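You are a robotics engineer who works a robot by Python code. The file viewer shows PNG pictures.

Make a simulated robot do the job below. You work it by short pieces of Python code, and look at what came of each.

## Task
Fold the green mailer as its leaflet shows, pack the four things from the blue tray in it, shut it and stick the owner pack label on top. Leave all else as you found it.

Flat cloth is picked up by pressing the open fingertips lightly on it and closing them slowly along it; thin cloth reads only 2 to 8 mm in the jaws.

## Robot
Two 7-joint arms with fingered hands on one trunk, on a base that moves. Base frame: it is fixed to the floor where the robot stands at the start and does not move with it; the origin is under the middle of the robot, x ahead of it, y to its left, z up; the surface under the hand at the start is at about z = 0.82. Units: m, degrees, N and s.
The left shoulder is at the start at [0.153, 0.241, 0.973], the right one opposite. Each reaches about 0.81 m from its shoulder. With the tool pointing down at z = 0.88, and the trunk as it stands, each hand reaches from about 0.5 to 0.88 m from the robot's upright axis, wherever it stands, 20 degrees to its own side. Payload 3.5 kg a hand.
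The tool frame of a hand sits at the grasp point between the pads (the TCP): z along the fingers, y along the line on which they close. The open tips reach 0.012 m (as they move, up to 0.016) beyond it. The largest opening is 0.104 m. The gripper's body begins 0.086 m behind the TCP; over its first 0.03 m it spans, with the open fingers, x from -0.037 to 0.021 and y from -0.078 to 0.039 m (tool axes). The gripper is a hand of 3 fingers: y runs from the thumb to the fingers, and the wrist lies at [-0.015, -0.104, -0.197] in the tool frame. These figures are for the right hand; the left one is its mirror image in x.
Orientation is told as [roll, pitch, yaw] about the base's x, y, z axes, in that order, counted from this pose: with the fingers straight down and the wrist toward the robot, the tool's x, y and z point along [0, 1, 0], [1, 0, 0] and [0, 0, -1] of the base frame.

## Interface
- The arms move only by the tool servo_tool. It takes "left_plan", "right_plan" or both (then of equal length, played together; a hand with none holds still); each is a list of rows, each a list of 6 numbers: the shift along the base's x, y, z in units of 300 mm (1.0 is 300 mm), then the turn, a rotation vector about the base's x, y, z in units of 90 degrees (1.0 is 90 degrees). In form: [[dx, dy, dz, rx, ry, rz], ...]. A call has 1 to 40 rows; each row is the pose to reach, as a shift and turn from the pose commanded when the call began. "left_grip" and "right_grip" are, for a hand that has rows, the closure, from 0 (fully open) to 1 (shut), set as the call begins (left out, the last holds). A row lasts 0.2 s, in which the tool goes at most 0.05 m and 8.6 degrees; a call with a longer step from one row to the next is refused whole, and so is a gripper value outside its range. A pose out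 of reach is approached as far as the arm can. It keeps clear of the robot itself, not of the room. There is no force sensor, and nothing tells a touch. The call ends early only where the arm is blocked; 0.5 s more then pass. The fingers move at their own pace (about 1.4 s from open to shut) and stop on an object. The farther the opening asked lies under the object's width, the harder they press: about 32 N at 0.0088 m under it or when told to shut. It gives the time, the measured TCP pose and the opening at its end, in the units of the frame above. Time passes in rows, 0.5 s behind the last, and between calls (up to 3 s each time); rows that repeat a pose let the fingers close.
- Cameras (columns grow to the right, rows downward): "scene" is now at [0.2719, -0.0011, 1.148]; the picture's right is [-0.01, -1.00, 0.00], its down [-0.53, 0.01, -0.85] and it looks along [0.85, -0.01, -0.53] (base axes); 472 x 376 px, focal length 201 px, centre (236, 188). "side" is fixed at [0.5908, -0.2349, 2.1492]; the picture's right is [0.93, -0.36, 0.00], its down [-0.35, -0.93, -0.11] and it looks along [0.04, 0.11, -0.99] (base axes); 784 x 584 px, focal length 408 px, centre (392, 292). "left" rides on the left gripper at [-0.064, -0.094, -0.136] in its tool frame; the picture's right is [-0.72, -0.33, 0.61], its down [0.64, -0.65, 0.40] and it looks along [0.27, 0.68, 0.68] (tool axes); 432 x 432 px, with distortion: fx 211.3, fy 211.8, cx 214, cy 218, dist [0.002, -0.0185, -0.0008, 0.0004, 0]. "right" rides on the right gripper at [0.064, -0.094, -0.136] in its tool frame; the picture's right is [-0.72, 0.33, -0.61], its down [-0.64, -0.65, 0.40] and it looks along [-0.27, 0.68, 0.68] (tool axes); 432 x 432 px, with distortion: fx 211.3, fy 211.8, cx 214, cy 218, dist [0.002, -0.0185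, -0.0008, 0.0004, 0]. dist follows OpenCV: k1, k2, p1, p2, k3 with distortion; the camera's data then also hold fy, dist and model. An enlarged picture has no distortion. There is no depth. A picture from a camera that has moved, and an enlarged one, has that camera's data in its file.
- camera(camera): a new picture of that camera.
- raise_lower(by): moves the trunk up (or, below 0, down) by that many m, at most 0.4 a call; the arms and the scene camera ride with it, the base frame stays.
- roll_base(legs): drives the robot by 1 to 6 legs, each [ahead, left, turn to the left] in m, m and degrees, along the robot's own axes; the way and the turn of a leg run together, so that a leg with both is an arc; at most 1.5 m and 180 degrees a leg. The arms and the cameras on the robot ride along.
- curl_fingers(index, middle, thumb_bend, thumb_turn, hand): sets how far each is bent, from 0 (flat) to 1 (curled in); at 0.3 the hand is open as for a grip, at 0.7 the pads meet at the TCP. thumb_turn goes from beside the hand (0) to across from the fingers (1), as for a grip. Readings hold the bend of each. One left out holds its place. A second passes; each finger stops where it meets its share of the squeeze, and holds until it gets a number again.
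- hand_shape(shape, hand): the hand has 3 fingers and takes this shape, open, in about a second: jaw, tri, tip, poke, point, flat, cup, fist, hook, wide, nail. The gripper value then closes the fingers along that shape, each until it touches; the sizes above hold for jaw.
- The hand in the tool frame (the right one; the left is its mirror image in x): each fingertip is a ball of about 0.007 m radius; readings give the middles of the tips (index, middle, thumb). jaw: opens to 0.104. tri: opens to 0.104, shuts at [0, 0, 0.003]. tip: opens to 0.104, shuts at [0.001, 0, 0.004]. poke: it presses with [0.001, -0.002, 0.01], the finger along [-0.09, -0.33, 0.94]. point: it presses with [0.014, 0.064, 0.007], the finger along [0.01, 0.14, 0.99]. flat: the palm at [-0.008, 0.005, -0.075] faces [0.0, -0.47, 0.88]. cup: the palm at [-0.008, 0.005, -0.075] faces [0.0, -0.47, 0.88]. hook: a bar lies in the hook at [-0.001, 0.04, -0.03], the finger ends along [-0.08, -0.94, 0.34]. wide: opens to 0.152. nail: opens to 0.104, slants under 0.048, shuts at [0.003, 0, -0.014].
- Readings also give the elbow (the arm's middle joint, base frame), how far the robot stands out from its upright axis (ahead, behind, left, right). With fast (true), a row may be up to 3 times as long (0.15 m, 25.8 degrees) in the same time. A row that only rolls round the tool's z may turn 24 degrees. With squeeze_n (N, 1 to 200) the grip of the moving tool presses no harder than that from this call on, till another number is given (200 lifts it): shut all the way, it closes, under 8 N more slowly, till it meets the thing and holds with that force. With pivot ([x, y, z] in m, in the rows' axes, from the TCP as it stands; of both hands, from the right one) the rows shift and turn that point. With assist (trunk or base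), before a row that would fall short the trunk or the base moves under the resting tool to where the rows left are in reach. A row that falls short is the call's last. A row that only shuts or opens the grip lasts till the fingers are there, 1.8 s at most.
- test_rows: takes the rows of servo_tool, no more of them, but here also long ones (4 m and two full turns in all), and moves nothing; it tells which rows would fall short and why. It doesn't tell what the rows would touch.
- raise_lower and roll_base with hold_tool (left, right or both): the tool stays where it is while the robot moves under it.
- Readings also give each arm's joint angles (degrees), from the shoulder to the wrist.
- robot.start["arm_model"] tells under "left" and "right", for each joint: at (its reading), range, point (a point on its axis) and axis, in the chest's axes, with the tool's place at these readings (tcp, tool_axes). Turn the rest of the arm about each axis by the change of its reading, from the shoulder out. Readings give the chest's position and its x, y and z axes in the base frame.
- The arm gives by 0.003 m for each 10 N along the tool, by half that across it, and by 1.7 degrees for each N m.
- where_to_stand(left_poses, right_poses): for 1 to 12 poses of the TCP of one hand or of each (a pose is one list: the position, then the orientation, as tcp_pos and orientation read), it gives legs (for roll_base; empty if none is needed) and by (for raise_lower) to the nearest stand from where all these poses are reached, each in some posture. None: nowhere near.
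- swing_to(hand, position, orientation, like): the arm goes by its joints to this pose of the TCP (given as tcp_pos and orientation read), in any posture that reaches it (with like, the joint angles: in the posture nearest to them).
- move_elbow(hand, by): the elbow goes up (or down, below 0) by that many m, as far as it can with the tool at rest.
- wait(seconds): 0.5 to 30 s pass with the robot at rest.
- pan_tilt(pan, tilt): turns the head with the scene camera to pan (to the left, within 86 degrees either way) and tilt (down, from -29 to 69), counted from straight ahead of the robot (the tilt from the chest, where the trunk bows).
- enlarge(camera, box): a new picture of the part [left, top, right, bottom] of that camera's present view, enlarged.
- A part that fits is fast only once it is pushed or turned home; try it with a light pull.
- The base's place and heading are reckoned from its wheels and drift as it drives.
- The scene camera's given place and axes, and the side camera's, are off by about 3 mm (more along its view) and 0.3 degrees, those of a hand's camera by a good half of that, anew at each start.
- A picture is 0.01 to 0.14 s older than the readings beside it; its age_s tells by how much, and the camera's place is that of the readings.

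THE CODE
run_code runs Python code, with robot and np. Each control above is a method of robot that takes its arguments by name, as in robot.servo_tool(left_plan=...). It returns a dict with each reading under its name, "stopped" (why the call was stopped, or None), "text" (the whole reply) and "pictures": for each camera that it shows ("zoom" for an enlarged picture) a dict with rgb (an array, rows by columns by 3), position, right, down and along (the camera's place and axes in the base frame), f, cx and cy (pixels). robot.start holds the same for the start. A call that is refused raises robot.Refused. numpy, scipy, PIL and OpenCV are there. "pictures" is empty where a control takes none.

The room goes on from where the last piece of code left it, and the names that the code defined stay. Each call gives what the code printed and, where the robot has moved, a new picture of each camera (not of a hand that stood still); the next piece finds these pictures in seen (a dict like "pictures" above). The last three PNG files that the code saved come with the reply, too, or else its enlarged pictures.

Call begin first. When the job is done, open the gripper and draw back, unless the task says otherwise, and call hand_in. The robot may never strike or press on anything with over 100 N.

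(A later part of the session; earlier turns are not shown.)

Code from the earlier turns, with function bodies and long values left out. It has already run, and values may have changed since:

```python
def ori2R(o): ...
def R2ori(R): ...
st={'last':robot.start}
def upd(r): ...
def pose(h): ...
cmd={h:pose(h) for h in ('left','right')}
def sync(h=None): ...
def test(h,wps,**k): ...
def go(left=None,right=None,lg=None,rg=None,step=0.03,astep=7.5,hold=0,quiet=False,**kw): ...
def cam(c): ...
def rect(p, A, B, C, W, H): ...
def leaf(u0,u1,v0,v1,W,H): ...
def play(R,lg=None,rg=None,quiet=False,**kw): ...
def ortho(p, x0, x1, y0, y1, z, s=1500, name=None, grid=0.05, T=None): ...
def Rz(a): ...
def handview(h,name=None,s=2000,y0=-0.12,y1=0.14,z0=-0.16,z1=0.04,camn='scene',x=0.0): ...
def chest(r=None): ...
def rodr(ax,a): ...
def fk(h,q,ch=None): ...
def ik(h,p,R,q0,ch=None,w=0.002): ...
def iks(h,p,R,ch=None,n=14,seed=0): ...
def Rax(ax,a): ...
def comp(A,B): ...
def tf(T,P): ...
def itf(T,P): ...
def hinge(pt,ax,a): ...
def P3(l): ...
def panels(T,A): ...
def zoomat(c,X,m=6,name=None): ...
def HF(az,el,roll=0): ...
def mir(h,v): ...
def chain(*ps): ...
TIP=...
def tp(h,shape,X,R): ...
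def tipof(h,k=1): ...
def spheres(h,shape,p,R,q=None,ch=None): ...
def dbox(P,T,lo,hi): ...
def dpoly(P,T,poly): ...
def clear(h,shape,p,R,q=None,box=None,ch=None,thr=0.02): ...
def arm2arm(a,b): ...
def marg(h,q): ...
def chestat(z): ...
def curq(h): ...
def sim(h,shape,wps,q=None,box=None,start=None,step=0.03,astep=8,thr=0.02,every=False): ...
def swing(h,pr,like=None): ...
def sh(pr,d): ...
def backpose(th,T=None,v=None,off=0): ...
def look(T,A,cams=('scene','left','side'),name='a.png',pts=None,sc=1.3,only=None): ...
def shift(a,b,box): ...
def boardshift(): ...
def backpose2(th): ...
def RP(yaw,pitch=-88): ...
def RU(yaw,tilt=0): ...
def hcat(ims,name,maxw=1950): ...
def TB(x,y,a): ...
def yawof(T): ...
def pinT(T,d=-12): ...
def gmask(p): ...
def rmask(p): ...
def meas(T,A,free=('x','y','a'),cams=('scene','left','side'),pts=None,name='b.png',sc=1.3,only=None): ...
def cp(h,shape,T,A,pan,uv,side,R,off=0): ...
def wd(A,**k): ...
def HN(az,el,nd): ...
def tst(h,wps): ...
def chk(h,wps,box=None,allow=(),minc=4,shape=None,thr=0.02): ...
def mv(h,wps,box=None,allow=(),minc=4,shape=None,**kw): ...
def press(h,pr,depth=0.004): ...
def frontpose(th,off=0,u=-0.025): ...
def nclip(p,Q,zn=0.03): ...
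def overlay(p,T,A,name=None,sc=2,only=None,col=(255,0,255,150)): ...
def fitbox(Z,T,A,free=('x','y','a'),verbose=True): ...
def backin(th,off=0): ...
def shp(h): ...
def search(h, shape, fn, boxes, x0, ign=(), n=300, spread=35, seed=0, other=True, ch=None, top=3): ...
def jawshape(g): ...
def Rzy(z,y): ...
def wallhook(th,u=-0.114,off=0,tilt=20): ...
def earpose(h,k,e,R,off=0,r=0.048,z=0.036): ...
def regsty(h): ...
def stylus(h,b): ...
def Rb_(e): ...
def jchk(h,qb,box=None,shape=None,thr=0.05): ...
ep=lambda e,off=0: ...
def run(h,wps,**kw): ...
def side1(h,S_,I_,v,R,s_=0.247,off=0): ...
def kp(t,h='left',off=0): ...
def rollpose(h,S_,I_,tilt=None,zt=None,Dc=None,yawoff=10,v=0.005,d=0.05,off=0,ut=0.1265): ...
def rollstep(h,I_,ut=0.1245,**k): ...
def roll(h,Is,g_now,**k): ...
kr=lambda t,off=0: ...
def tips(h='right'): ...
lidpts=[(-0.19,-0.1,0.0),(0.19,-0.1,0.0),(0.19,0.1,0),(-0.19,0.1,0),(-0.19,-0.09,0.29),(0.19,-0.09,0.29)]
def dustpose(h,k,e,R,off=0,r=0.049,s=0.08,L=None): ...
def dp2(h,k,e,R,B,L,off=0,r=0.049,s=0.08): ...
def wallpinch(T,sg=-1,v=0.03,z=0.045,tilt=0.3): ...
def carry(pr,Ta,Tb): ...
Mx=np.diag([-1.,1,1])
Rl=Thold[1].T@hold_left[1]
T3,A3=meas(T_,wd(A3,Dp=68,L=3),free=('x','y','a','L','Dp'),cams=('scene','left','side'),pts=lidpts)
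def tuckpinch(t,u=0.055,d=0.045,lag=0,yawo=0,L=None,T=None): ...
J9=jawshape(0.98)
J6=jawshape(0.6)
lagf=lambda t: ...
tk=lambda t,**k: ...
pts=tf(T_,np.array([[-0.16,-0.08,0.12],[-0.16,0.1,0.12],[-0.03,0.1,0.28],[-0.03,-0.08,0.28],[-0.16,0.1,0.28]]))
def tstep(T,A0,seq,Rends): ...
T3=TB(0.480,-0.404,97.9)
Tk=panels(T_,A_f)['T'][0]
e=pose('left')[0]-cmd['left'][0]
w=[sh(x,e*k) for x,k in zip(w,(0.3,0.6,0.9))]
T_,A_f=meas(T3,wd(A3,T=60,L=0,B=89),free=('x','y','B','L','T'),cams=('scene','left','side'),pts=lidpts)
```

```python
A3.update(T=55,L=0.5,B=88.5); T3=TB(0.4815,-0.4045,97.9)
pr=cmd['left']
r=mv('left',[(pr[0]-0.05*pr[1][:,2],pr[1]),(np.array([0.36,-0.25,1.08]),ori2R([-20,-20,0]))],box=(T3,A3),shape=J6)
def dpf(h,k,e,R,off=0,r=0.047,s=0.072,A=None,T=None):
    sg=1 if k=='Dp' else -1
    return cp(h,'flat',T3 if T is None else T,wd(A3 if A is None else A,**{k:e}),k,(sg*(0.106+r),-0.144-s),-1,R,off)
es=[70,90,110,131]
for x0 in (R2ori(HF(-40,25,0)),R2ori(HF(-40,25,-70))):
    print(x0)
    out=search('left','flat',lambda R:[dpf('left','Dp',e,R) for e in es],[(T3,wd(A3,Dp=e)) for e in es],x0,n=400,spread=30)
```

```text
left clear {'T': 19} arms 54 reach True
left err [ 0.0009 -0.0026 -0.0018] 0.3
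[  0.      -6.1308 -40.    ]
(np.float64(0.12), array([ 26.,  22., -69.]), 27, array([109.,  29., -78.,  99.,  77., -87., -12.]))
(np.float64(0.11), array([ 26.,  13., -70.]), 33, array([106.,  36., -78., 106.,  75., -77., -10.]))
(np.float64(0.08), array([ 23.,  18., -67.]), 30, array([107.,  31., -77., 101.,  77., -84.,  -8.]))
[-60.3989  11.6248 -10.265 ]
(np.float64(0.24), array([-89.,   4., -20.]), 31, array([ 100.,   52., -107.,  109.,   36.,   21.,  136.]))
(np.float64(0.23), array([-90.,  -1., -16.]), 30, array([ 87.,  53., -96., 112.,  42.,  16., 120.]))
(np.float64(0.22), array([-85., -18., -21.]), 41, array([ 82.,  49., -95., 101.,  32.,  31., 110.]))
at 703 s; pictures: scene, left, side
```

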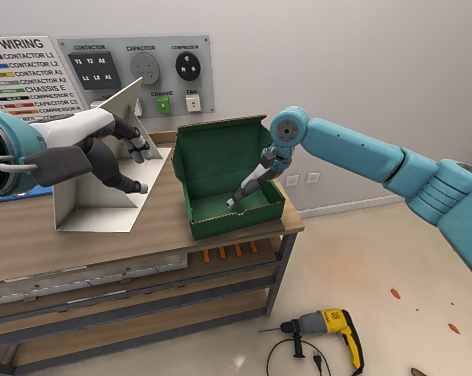

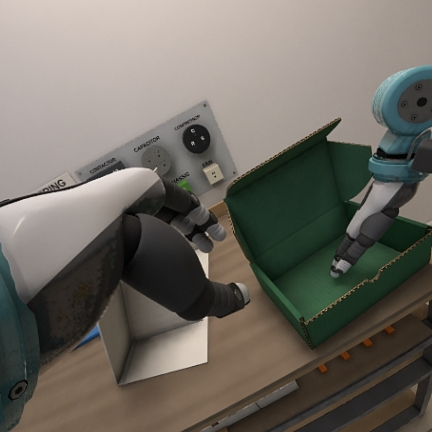

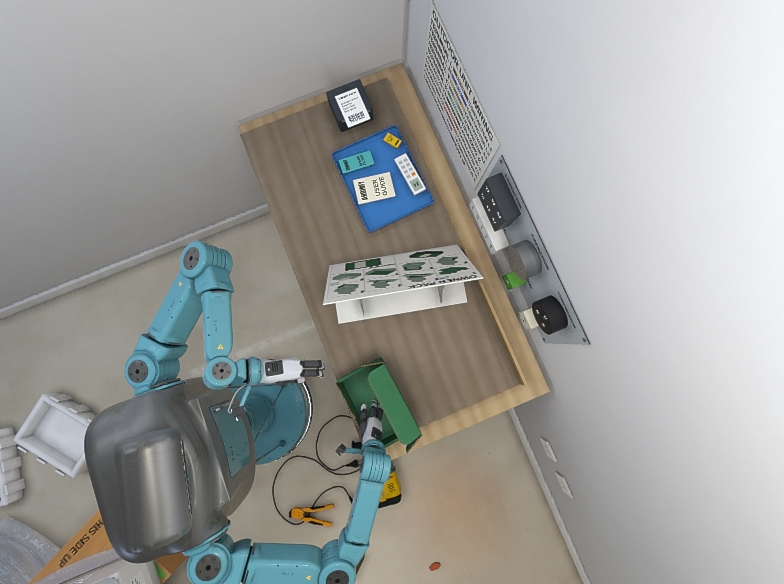

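```python
def dpg(h,shape,k,e,R,off=0,r=0.047,s=0.072,A=None,T=None):
    sg=1 if k=='Dp' else -1
    return cp(h,shape,T3 if T is None else T,wd(A3 if A is None else A,**{k:e}),k,(sg*(0.106+r),-0.144-s),-1,R,off)
for shape,x0 in (('poke',[-20,-35,-40]),('point',[-20,0,-40]),('flat',R2ori(HF(-50,35,-45)))):
    print(shape,x0)
    out=search('left',shape,lambda R:[dpg('left',shape,'Dp',e,R) for e in es],[(T3,wd(A3,Dp=e)) for e in es],x0,n=400,spread=25,top=5)
```

```text
poke [-20, -35, -40]
(np.float64(0.29), array([-27., -59., -19.]), 28, array([ 50.,  33., -48., 112.,  -6., -18.,  67.]))
(np.float64(0.27), array([-16., -60., -26.]), 27, array([ 55.,  36., -53., 113., -12., -22.,  72.]))
(np.float64(0.26), array([-26., -59., -24.]), 31, array([ 52.,  35., -49., 109.,   4., -12.,  61.]))
(np.float64(0.26), array([-17., -59., -29.]), 29, array([ 55.,  36., -52., 111.,  -3., -16.,  64.]))
(np.float64(0.25), array([-22., -58., -25.]), 28, array([ 55.,  36., -53., 112.,  -3., -18.,  68.]))
point [-20, 0, -40]
(np.float64(0.54), array([-26., -24., -24.]), 23, array([ 90.,  49., -83., 118.,  44., -33.,  68.]))
(np.float64(0.53), array([-27., -24., -19.]), 20, array([ 88.,  48., -81., 121.,  35., -39.,  78.]))
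(np.float64(0.49), array([-22., -23., -25.]), 22, array([ 92.,  48., -83., 118.,  46., -38.,  66.]))
(np.float64(0.48), array([-25., -15., -18.]), 22, array([ 93.,  45., -79., 118.,  52., -49.,  71.]))
(np.float64(0.45), array([-17., -24., -29.]), 23, array([ 93.,  48., -84., 117.,  47., -37.,  60.]))
flat [-36.1678  11.0414 -28.1323]
(np.float64(-0.03), array([-56., -14., -37.]), 43, array([ 56.,  38., -36.,  99., 107., -58.,   8.]))
(np.float64(-0.05), array([-13., -10., -14.]), 11, array([ 99.,  35., -84., 127.,  45., -75.,  85.]))
(np.float64(-0.07), array([-14., -12., -50.]), 31, array([ 81.,  46., -62., 110.,  85., -55.,  10.]))
(np.float64(-0.08), array([-15.,  -8., -17.]), 13, array([ 99.,  38., -82., 126.,  51., -70.,  80.]))
(np.float64(-0.09), array([-14.,  -8., -10.]), 12, array([100.,  32., -83., 126.,  48., -78.,  89.]))
at 703 s; pictures: none, as the robot has not moved
```

```python
r=upd(robot.hand_shape(shape='point',hand='left')); sync('left')
print(r['left_fingertips'], mir('left',TIP['point']))
Rp_=ori2R([-27,-22,-20])
p0=dpg('left','point','Dp',71,Rp_,off=0.015)
r=mv('left',[sh(p0,[-0.05,0.03,0.03]),p0],box=(T3,A3))
w=[dpg('left','point','Dp',e,Rp_) for e in (72,85,100,112,122)]
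r=run('left',w,step=0.006,hold=1)
T_,A_f=meas(T3,wd(A3,Dp=118),free=('x','y','a','L','Dp'),cams=('scene','left','side'),pts=lidpts)
Tk=panels(T_,A_f)['Dp'][0]; print(itf(Tk,tipof('left',0)).round(4), r['left_fingertips'][0])
```

```text
[[-0.0139, 0.0668, -0.002], [0.0086, -0.0081, -0.0523], [-0.0192, 0.0339, -0.0276]] [-0.0127  0.0622 -0.0007]
left clear {'Dp': 16} arms 152 reach True
left err [0.0002 0.0033 0.0025] 0.3
fit {'x': 0.4817, 'y': -0.4027, 'a': 97.2, 'L': -2.6, 'Dp': 123.9} cost 0.0160
[ 0.1553 -0.2155 -0.0139] [-0.0123, 0.0625, -0.0002]
at 710 s; pictures: scene, left, side, b.png
```

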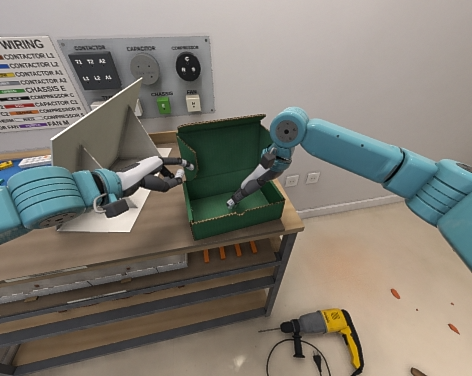

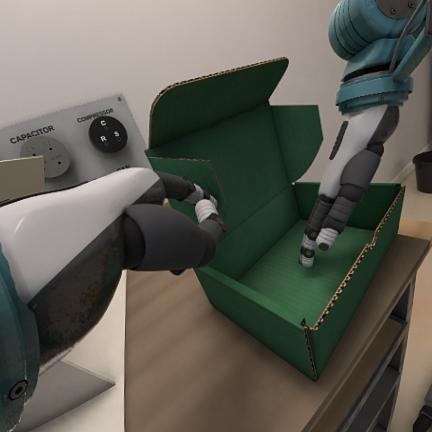

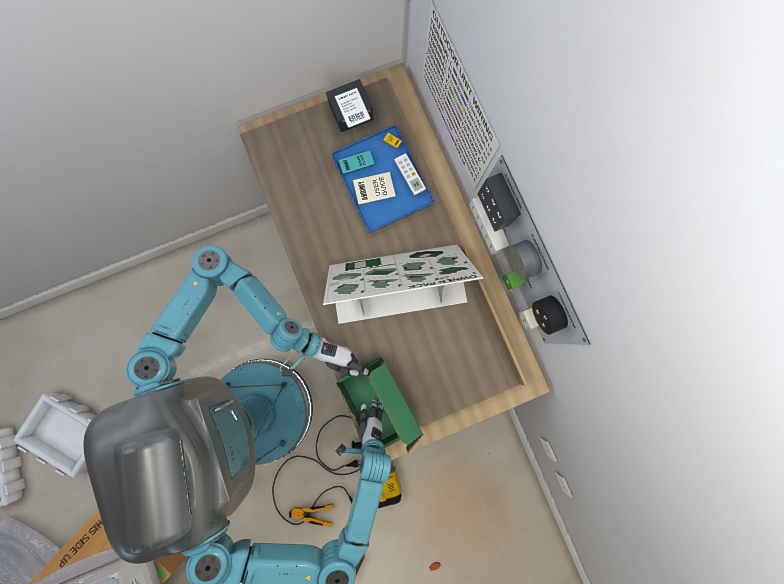

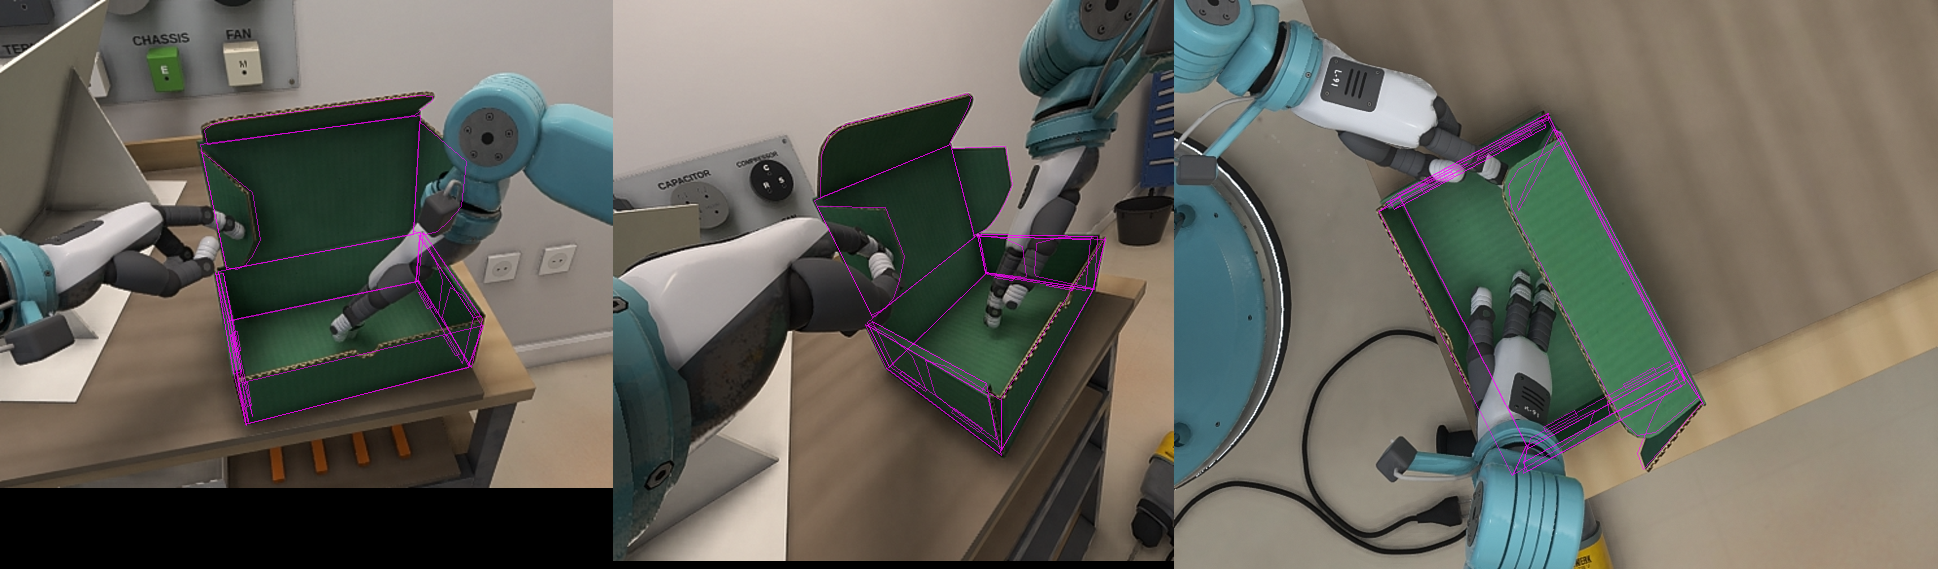

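```python
def dangle(h,k,T,A,tip=0):
    X=tipof(h,tip); es_=np.arange(60,150,0.5); zs=[itf(panels(T,wd(A,**{k:e}))[k][0],X)[2] for e in es_]
    return es_[np.argmin(np.abs(np.array(zs)+0.008))]
print('now',dangle('left','Dp',T_,A_f))
w=[dpg('left','point','Dp',e,Rp_) for e in (128,135)]
r=run('left',w,step=0.005,hold=2)
T_,A_f=meas(T3,wd(A3,Dp=130),free=('x','y','a','L'),cams=('scene','left','side'),pts=lidpts,name=None)
print('max',dangle('left','Dp',T_,A_f))
w=[dpg('left','point','Dp',e,Rp_) for e in (120,105,90)]+[dpg('left','point','Dp',85,Rp_,off=0.025)]
r=run('left',w,step=0.012,hold=1)
T_,A_f=meas(T3,wd(A3,Dp=92),free=('x','y','a','L'),cams=('scene','left','side'),pts=lidpts)
z=zoomat('side',tf(T_,np.array([[0.08,-0.09,0.1],[0.14,-0.09,0.1],[0.14,0.02,0.22],[0.08,0.02,0.22],[0.08,-0.09,0.22],[0.14,0.02,0.1]])))
z2=zoomat('scene',tf(T_,np.array([[0.06,-0.09,0.06],[0.14,-0.09,0.06],[0.14,0.02,0.22],[0.06,0.02,0.22],[0.06,-0.09,0.22],[0.14,0.02,0.06]])))
hcat([overlay(z,T_,A_f,sc=1,only='Dp'),overlay(z2,T_,A_f,sc=1.5,only='Dp')],'c.png')
```

```text
now 117.0
left err [0.0017 0.0032 0.0013] 0.4
fit {'x': 0.4816, 'y': -0.4018, 'a': 97.4, 'L': -5.5} cost 0.0142
max 131.5
left err [0.0002 0.0024 0.0018] 0.1
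fit {'x': 0.4822, 'y': -0.4027, 'a': 97.2, 'L': -5.3} cost 0.0142
at 713 s; pictures: scene, left, side, b.png, c.png
```

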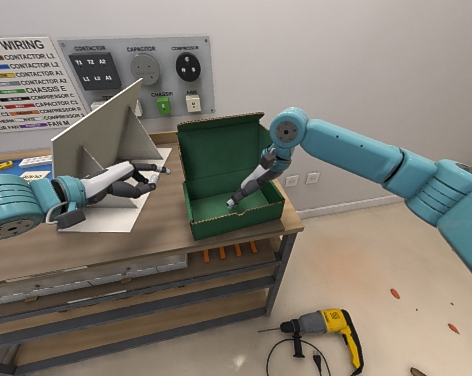

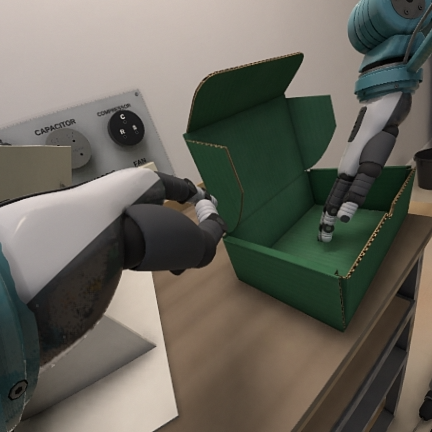

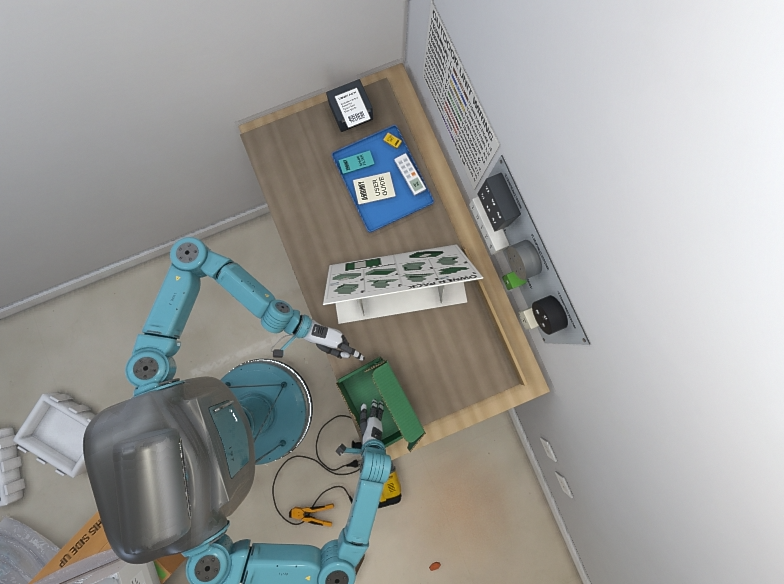

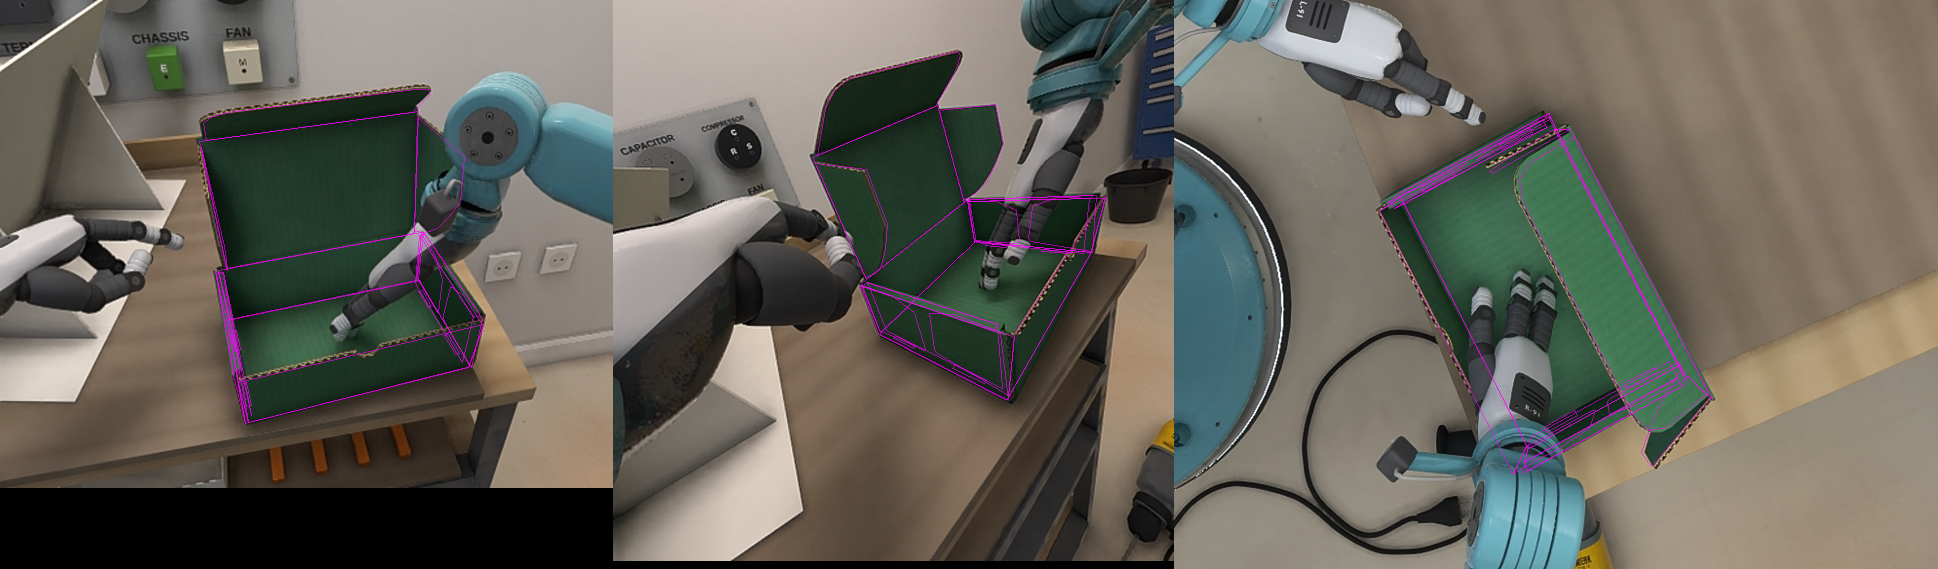

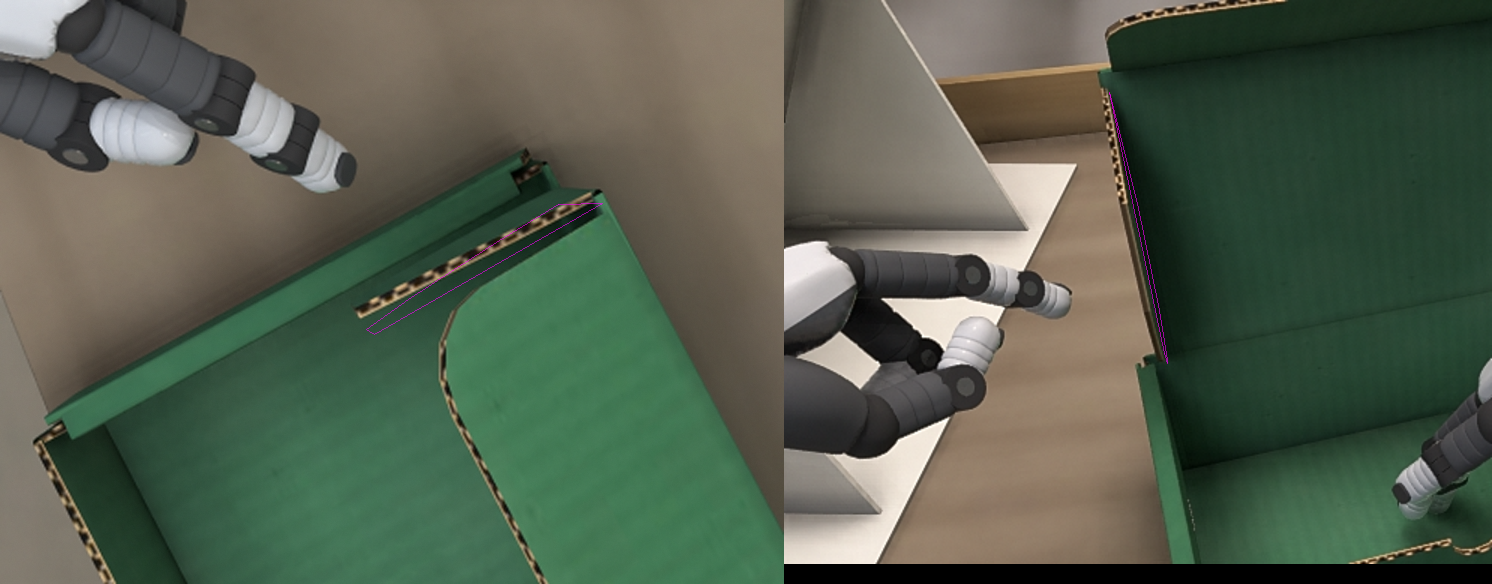

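```python
T3=T_; A3.update(L=-4,Dp=91)
w=[dpg('left','point','Dp',e,Rp_,off=o) for e,o in ((90,0.004),(105,0),(120,0),(130,0),(138,0))]
r=run('left',w,step=0.008,hold=2)
T_,A_f=meas(T3,wd(A3,Dp=135),free=('x','y','a','L'),cams=('scene','left','side'),pts=lidpts,name=None)
print('max',dangle('left','Dp',T_,A_f))
w=[dpg('left','point','Dp',e,Rp_) for e in (125,110,95)]+[dpg('left','point','Dp',85,Rp_,off=0.025)]
r=run('left',w,step=0.012,hold=1)
T_,A_f=meas(T3,wd(A3,Dp=95),free=('x','y','a','L'),cams=('scene','left','side'),pts=lidpts,name=None)
def dustlook(k,T,A):
    sg=1 if k=='Dp' else -1; S_=np.array([sg,1,1])
    z=zoomat('side',tf(T,np.array([[0.08,-0.09,0.1],[0.14,-0.09,0.1],[0.14,0.02,0.22],[0.08,0.02,0.22],[0.08,-0.09,0.22],[0.14,0.02,0.1]])*S_))
    z2=zoomat('scene',tf(T,np.array([[0.06,-0.09,0.06],[0.14,-0.09,0.06],[0.14,0.02,0.22],[0.06,0.02,0.22],[0.06,-0.09,0.22],[0.14,0.02,0.06]])*S_))
    hcat([overlay(z,T,A,sc=1,only=k),overlay(z2,T,A,sc=1.5,only=k)],'c.png')
dustlook('Dp',T_,A_f)
```

```text
left err [-0.001   0.0023  0.0024] 0.5
fit {'x': 0.48, 'y': -0.4027, 'a': 97.4, 'L': -6.2} cost 0.0129
max 134.5
fit {'x': 0.4826, 'y': -0.4028, 'a': 97.5, 'L': -5.3} cost 0.0148
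at 719 s; pictures: scene, left, side, c.png
```

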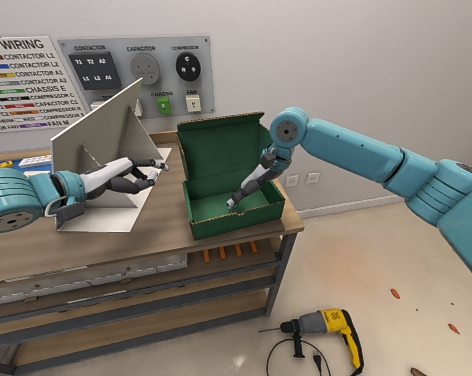

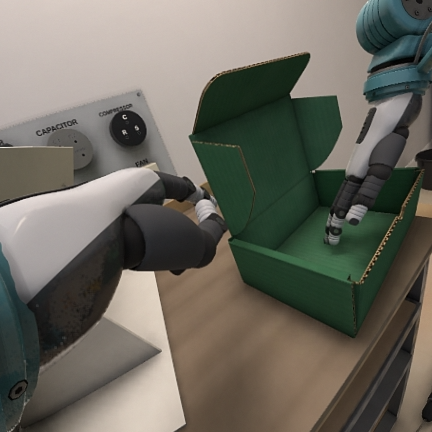

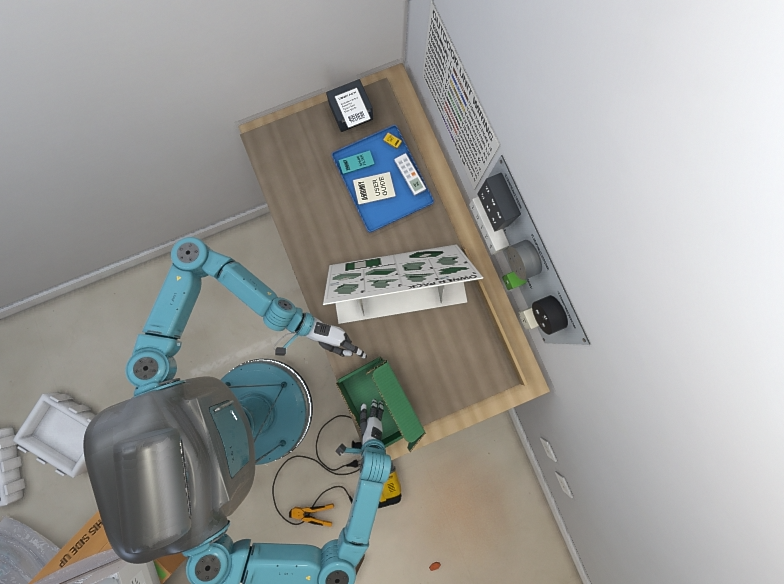

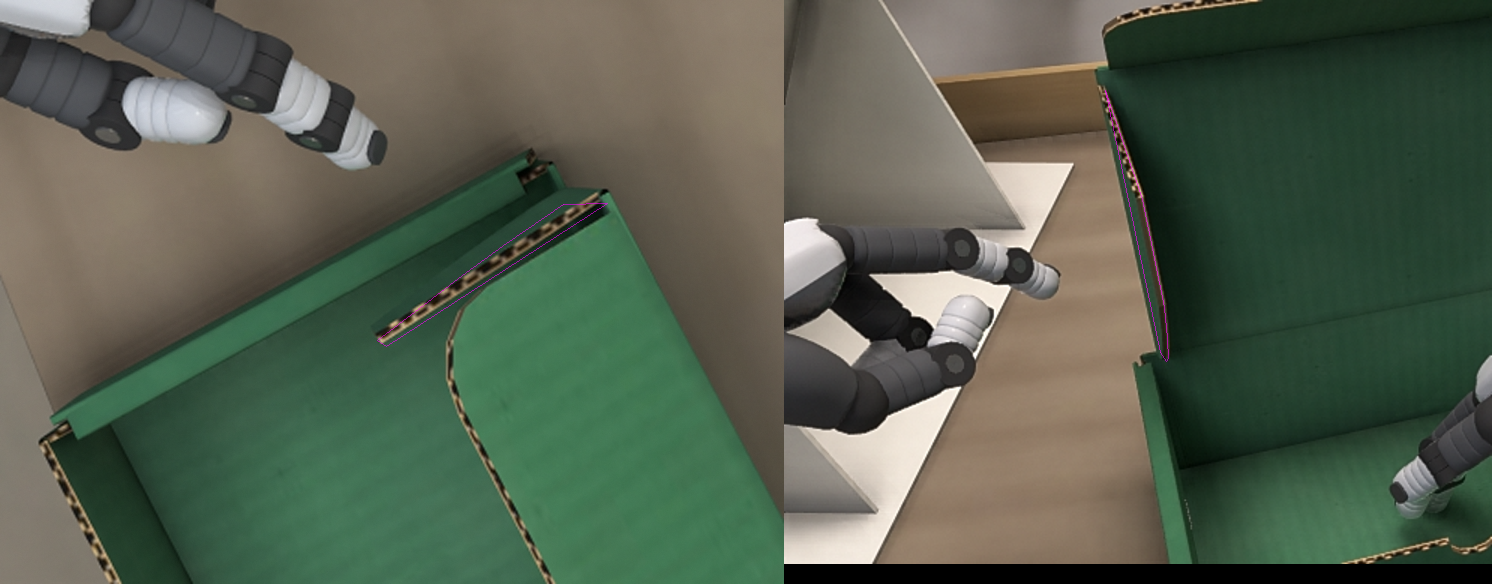

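```python
T3=T_; A3.update(L=-5,Dp=96.5)
r=mv('left',[sh(cmd['left'],[-0.10,0.03,0.03])],box=(T3,A3))
r=mv('right',[sh(cmd['right'],[0,0,0.02]),sh(cmd['right'],[-0.02,-0.01,0.08]),sh(cmd['right'],[-0.08,-0.09,0.14])],box=(T3,A3),allow=('base','board'),step=0.02)
r=upd(robot.hand_shape(shape='flat',hand='left')); r=upd(robot.hand_shape(shape='point',hand='right')); sync()
Rl_=T3[1]@Rl
hpL=tp('left','flat',tf(T3,[0.01,0.0,0.0085]),Rl_)
print(R2ori(Rl_))
r=mv('left',[sh(hpL,[-0.07,0.04,0.13]),sh(hpL,[-0.02,0.01,0.08]),sh(hpL,[0,0,0.015])],box=(T3,A3))
press('left',hpL,0.009)
Rpr=T3[1]@(Mx@(T3[1].T@Rp_)@Mx); print(R2ori(Rpr))
q=curq('right')
for e in (68,100,138):
    p=dpg('right','point','Dm',e,Rpr); q,er=ik('right',*p,q)
    print(e,p[0].round(3),q.round(0),round(er,2),clear('right','point',*p,q,(T3,wd(A3,Dm=e))),arm2arm(spheres('right','point',*p,q),spheres('left','flat',*pose('left'),curq('left'))))
T3,A3=meas(T3,A3,free=('x','y','a','L'),cams=('scene','right','side'),pts=lidpts)
```

```text
left clear {} arms 156 reach True
left err [0.0006 0.0033 0.0003] 0.3
right clear {'table': 17, 'board': 3, 'base': 1} arms 172 reach True
[-15.6341  30.809  -25.0813]
left clear {'board': 17, 'base': 15} arms 99 reach True
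left err [ 0.0015 -0.0014  0.005 ] 2.1
left pressed: tip [ 0.4819 -0.3943  0.8395] rot err 2.1
[ 27.     -22.      34.9081]
68 [ 0.502 -0.569  0.953] [ 67.  56. -44.  86. 113. -54. -20.] 0.0 {'Dm': 0} 148
100 [ 0.491 -0.544  0.953] [ 67.  57. -45.  92. 110. -51. -15.] 0.0 {'Dm': 0} 128
138 [ 0.497 -0.514  0.952] [ 69.  53. -48.  93. 106. -49. -10.] 0.0 {'Dm': 0} 113
fit {'x': 0.4826, 'y': -0.405, 'a': 97.5, 'L': -5.5} cost 0.0160
at 730 s; pictures: scene, right, left, side, b.png
```

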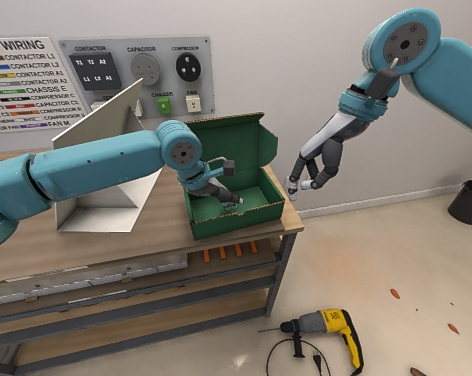

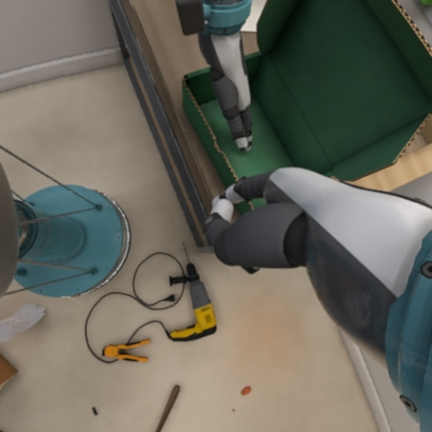

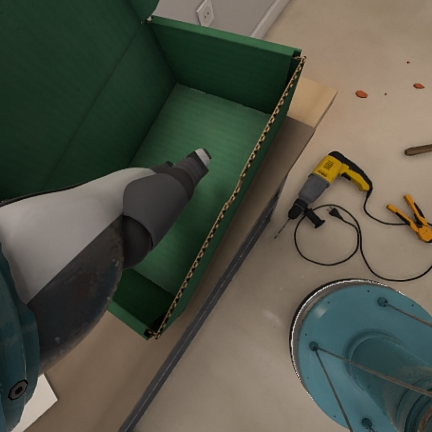

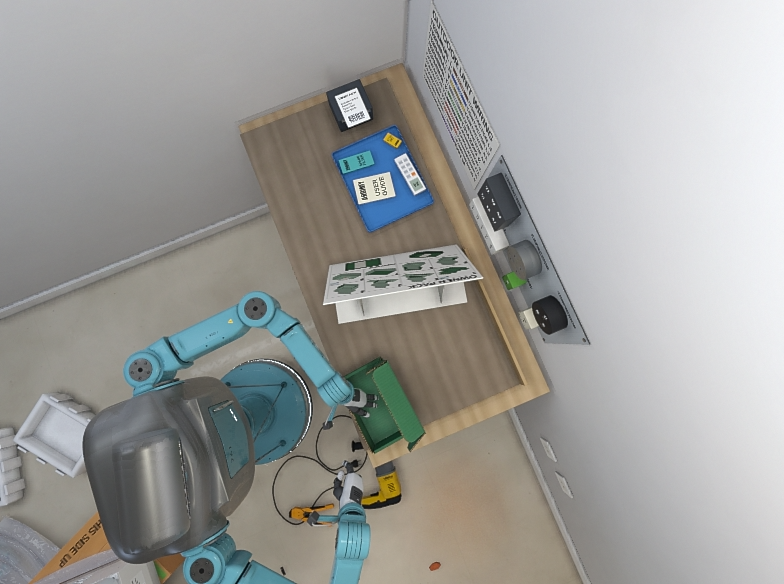

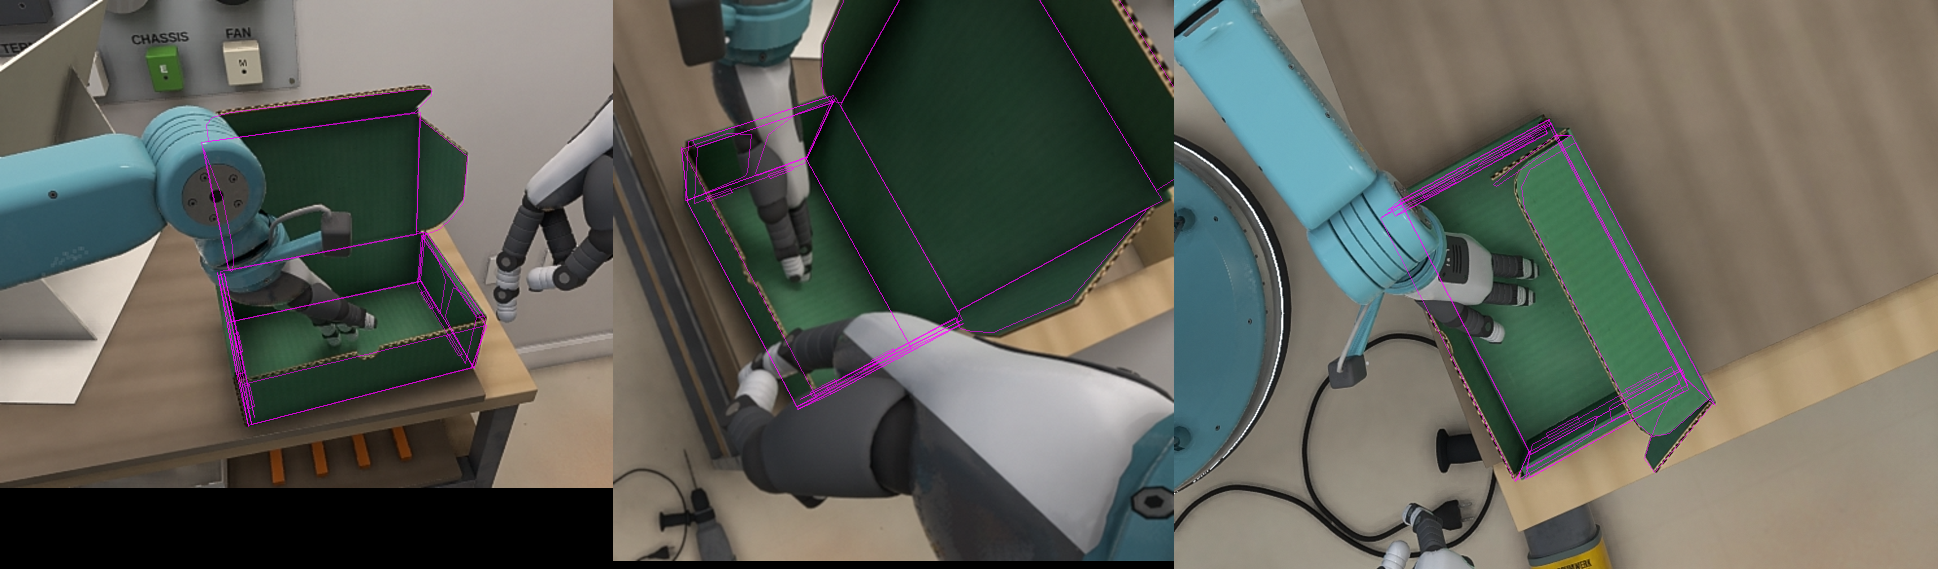

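```python
A3['L']=-4.5
p0=dpg('right','point','Dm',67,Rpr,off=0.015)
r=mv('right',[sh(p0,[-0.05,-0.04,0.03]),p0],box=(T3,A3))
w=[dpg('right','point','Dm',e,Rpr) for e in (68,85,100,112,124,134)]
r=run('right',w,step=0.006,hold=2)
T_,A_f=meas(T3,wd(A3,Dm=130),free=('x','y','a','L'),cams=('scene','right','side'),pts=lidpts,name='a.png')
print('max',dangle('right','Dm',T_,A_f))
w=[dpg('right','point','Dm',e,Rpr) for e in (122,108,94)]+[dpg('right','point','Dm',85,Rpr,off=0.025)]
r=run('right',w,step=0.012,hold=1)
T_,A_f=meas(T3,wd(A3,Dm=93),free=('x','y','a','L','Dm'),cams=('scene','right','side'),pts=lidpts,name=None)
dustlook('Dm',T_,A_f)
```

```text
right clear {'Dm': 15} arms 107 reach True
fit {'x': 0.4829, 'y': -0.4058, 'a': 97.4, 'L': -5.0} cost 0.0219
max 135.5
right err [ 0.0011 -0.0006 -0.0036] 0.3
fit {'x': 0.4822, 'y': -0.4046, 'a': 97.6, 'L': -6.4, 'Dm': 94.0} cost 0.0155
at 739 s; pictures: scene, right, side, a.png, c.png
```

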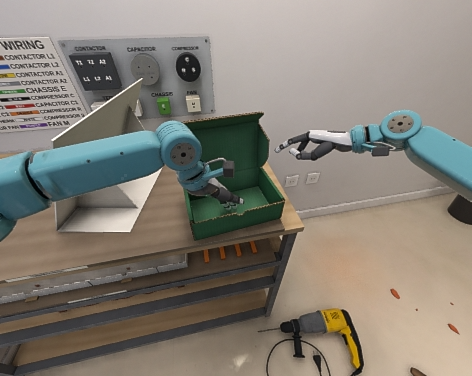

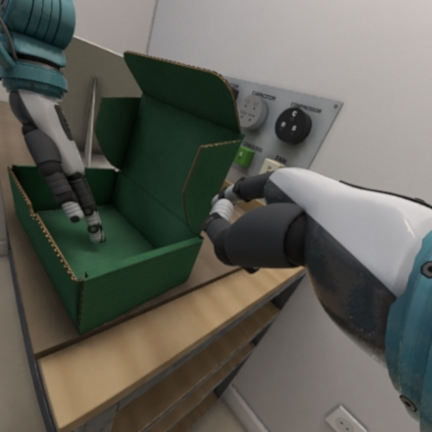

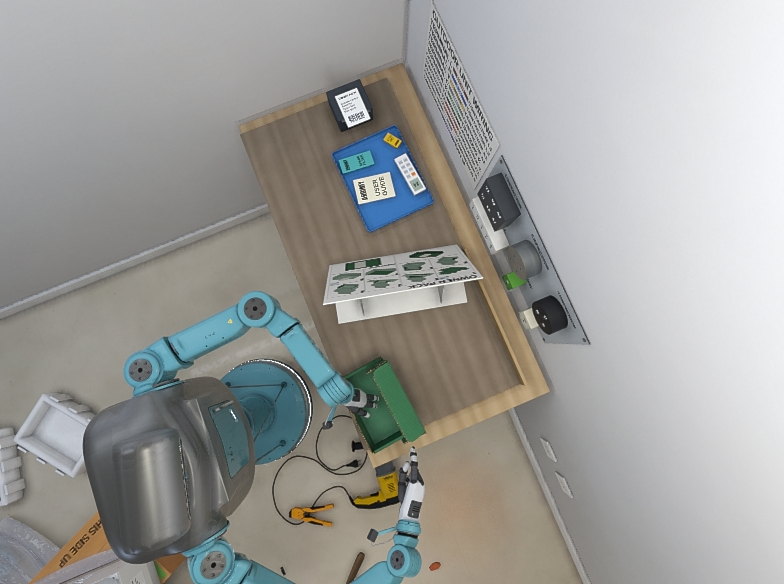

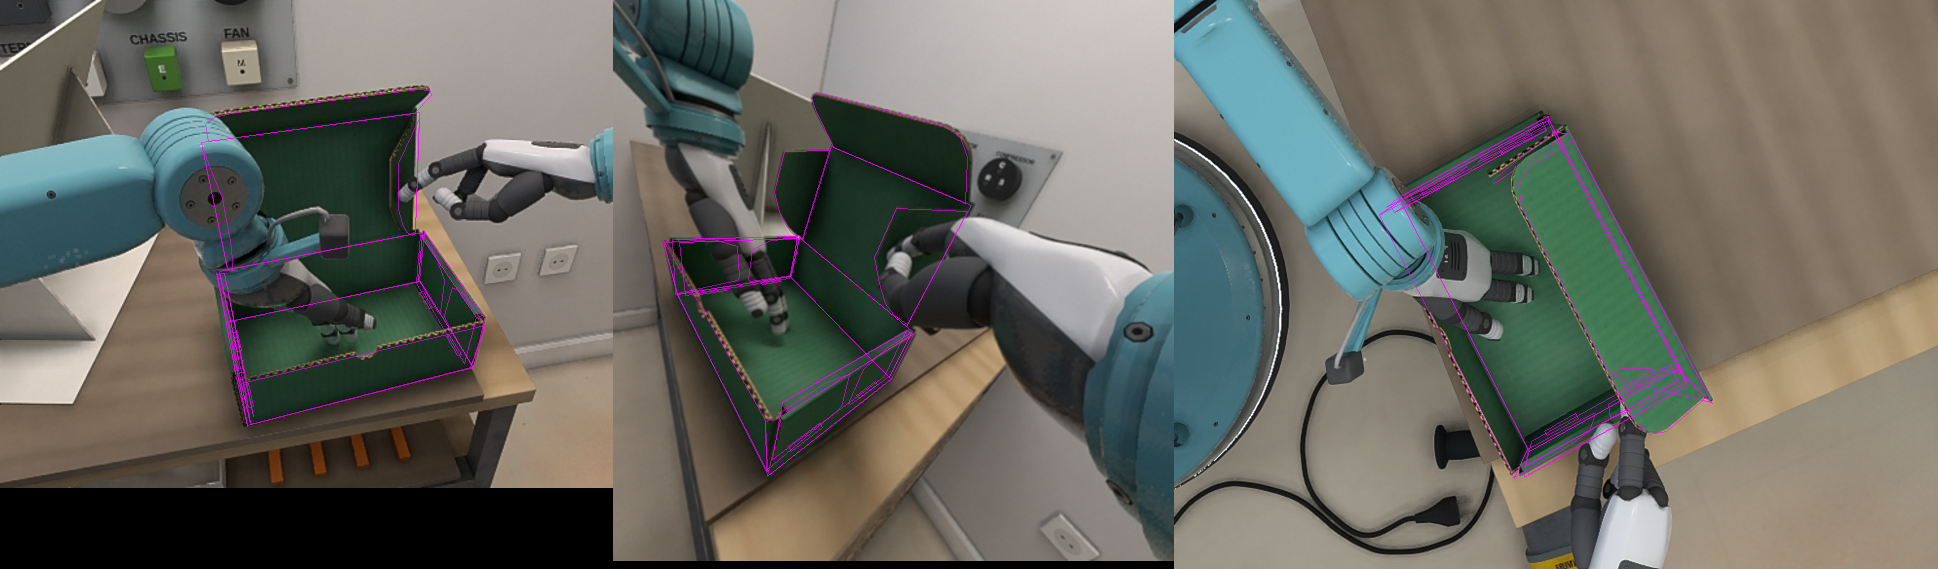

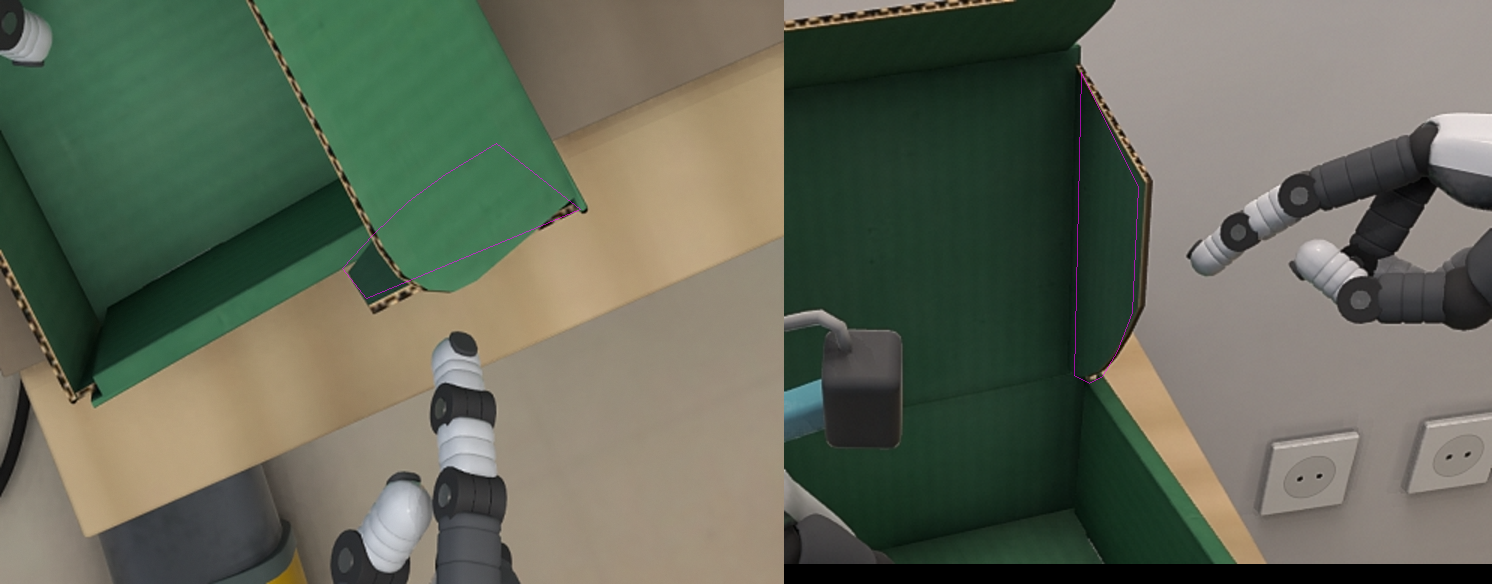

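```python
w=[dpg('right','point','Dm',e,Rpr,off=o) for e,o in ((90,0.004),(105,0),(120,0),(130,0),(138.5,0))]
r=run('right',w,step=0.008,hold=2)
T_,A_f=meas(T3,wd(A3,Dm=135),free=('x','y','a','L'),cams=('scene','right','side'),pts=lidpts,name=None)
print('max',dangle('right','Dm',T_,A_f))
w=[dpg('right','point','Dm',e,Rpr) for e in (125,110,96)]+[dpg('right','point','Dm',85,Rpr,off=0.025)]
r=run('right',w,step=0.012,hold=1)
T_,A_f=meas(T3,wd(A3,Dm=95),free=('x','y','a','L'),cams=('scene','right','side'),pts=lidpts,name=None)
dustlook('Dm',T_,A_f)
```

```text
fit {'x': 0.4825, 'y': -0.4042, 'a': 97.8, 'L': -7.0} cost 0.0132
max 134.5
right err [ 0.0024 -0.001  -0.0036] 0.4
fit {'x': 0.4838, 'y': -0.405, 'a': 97.6, 'L': -6.2} cost 0.0243
at 744 s; pictures: scene, right, side, c.png
```

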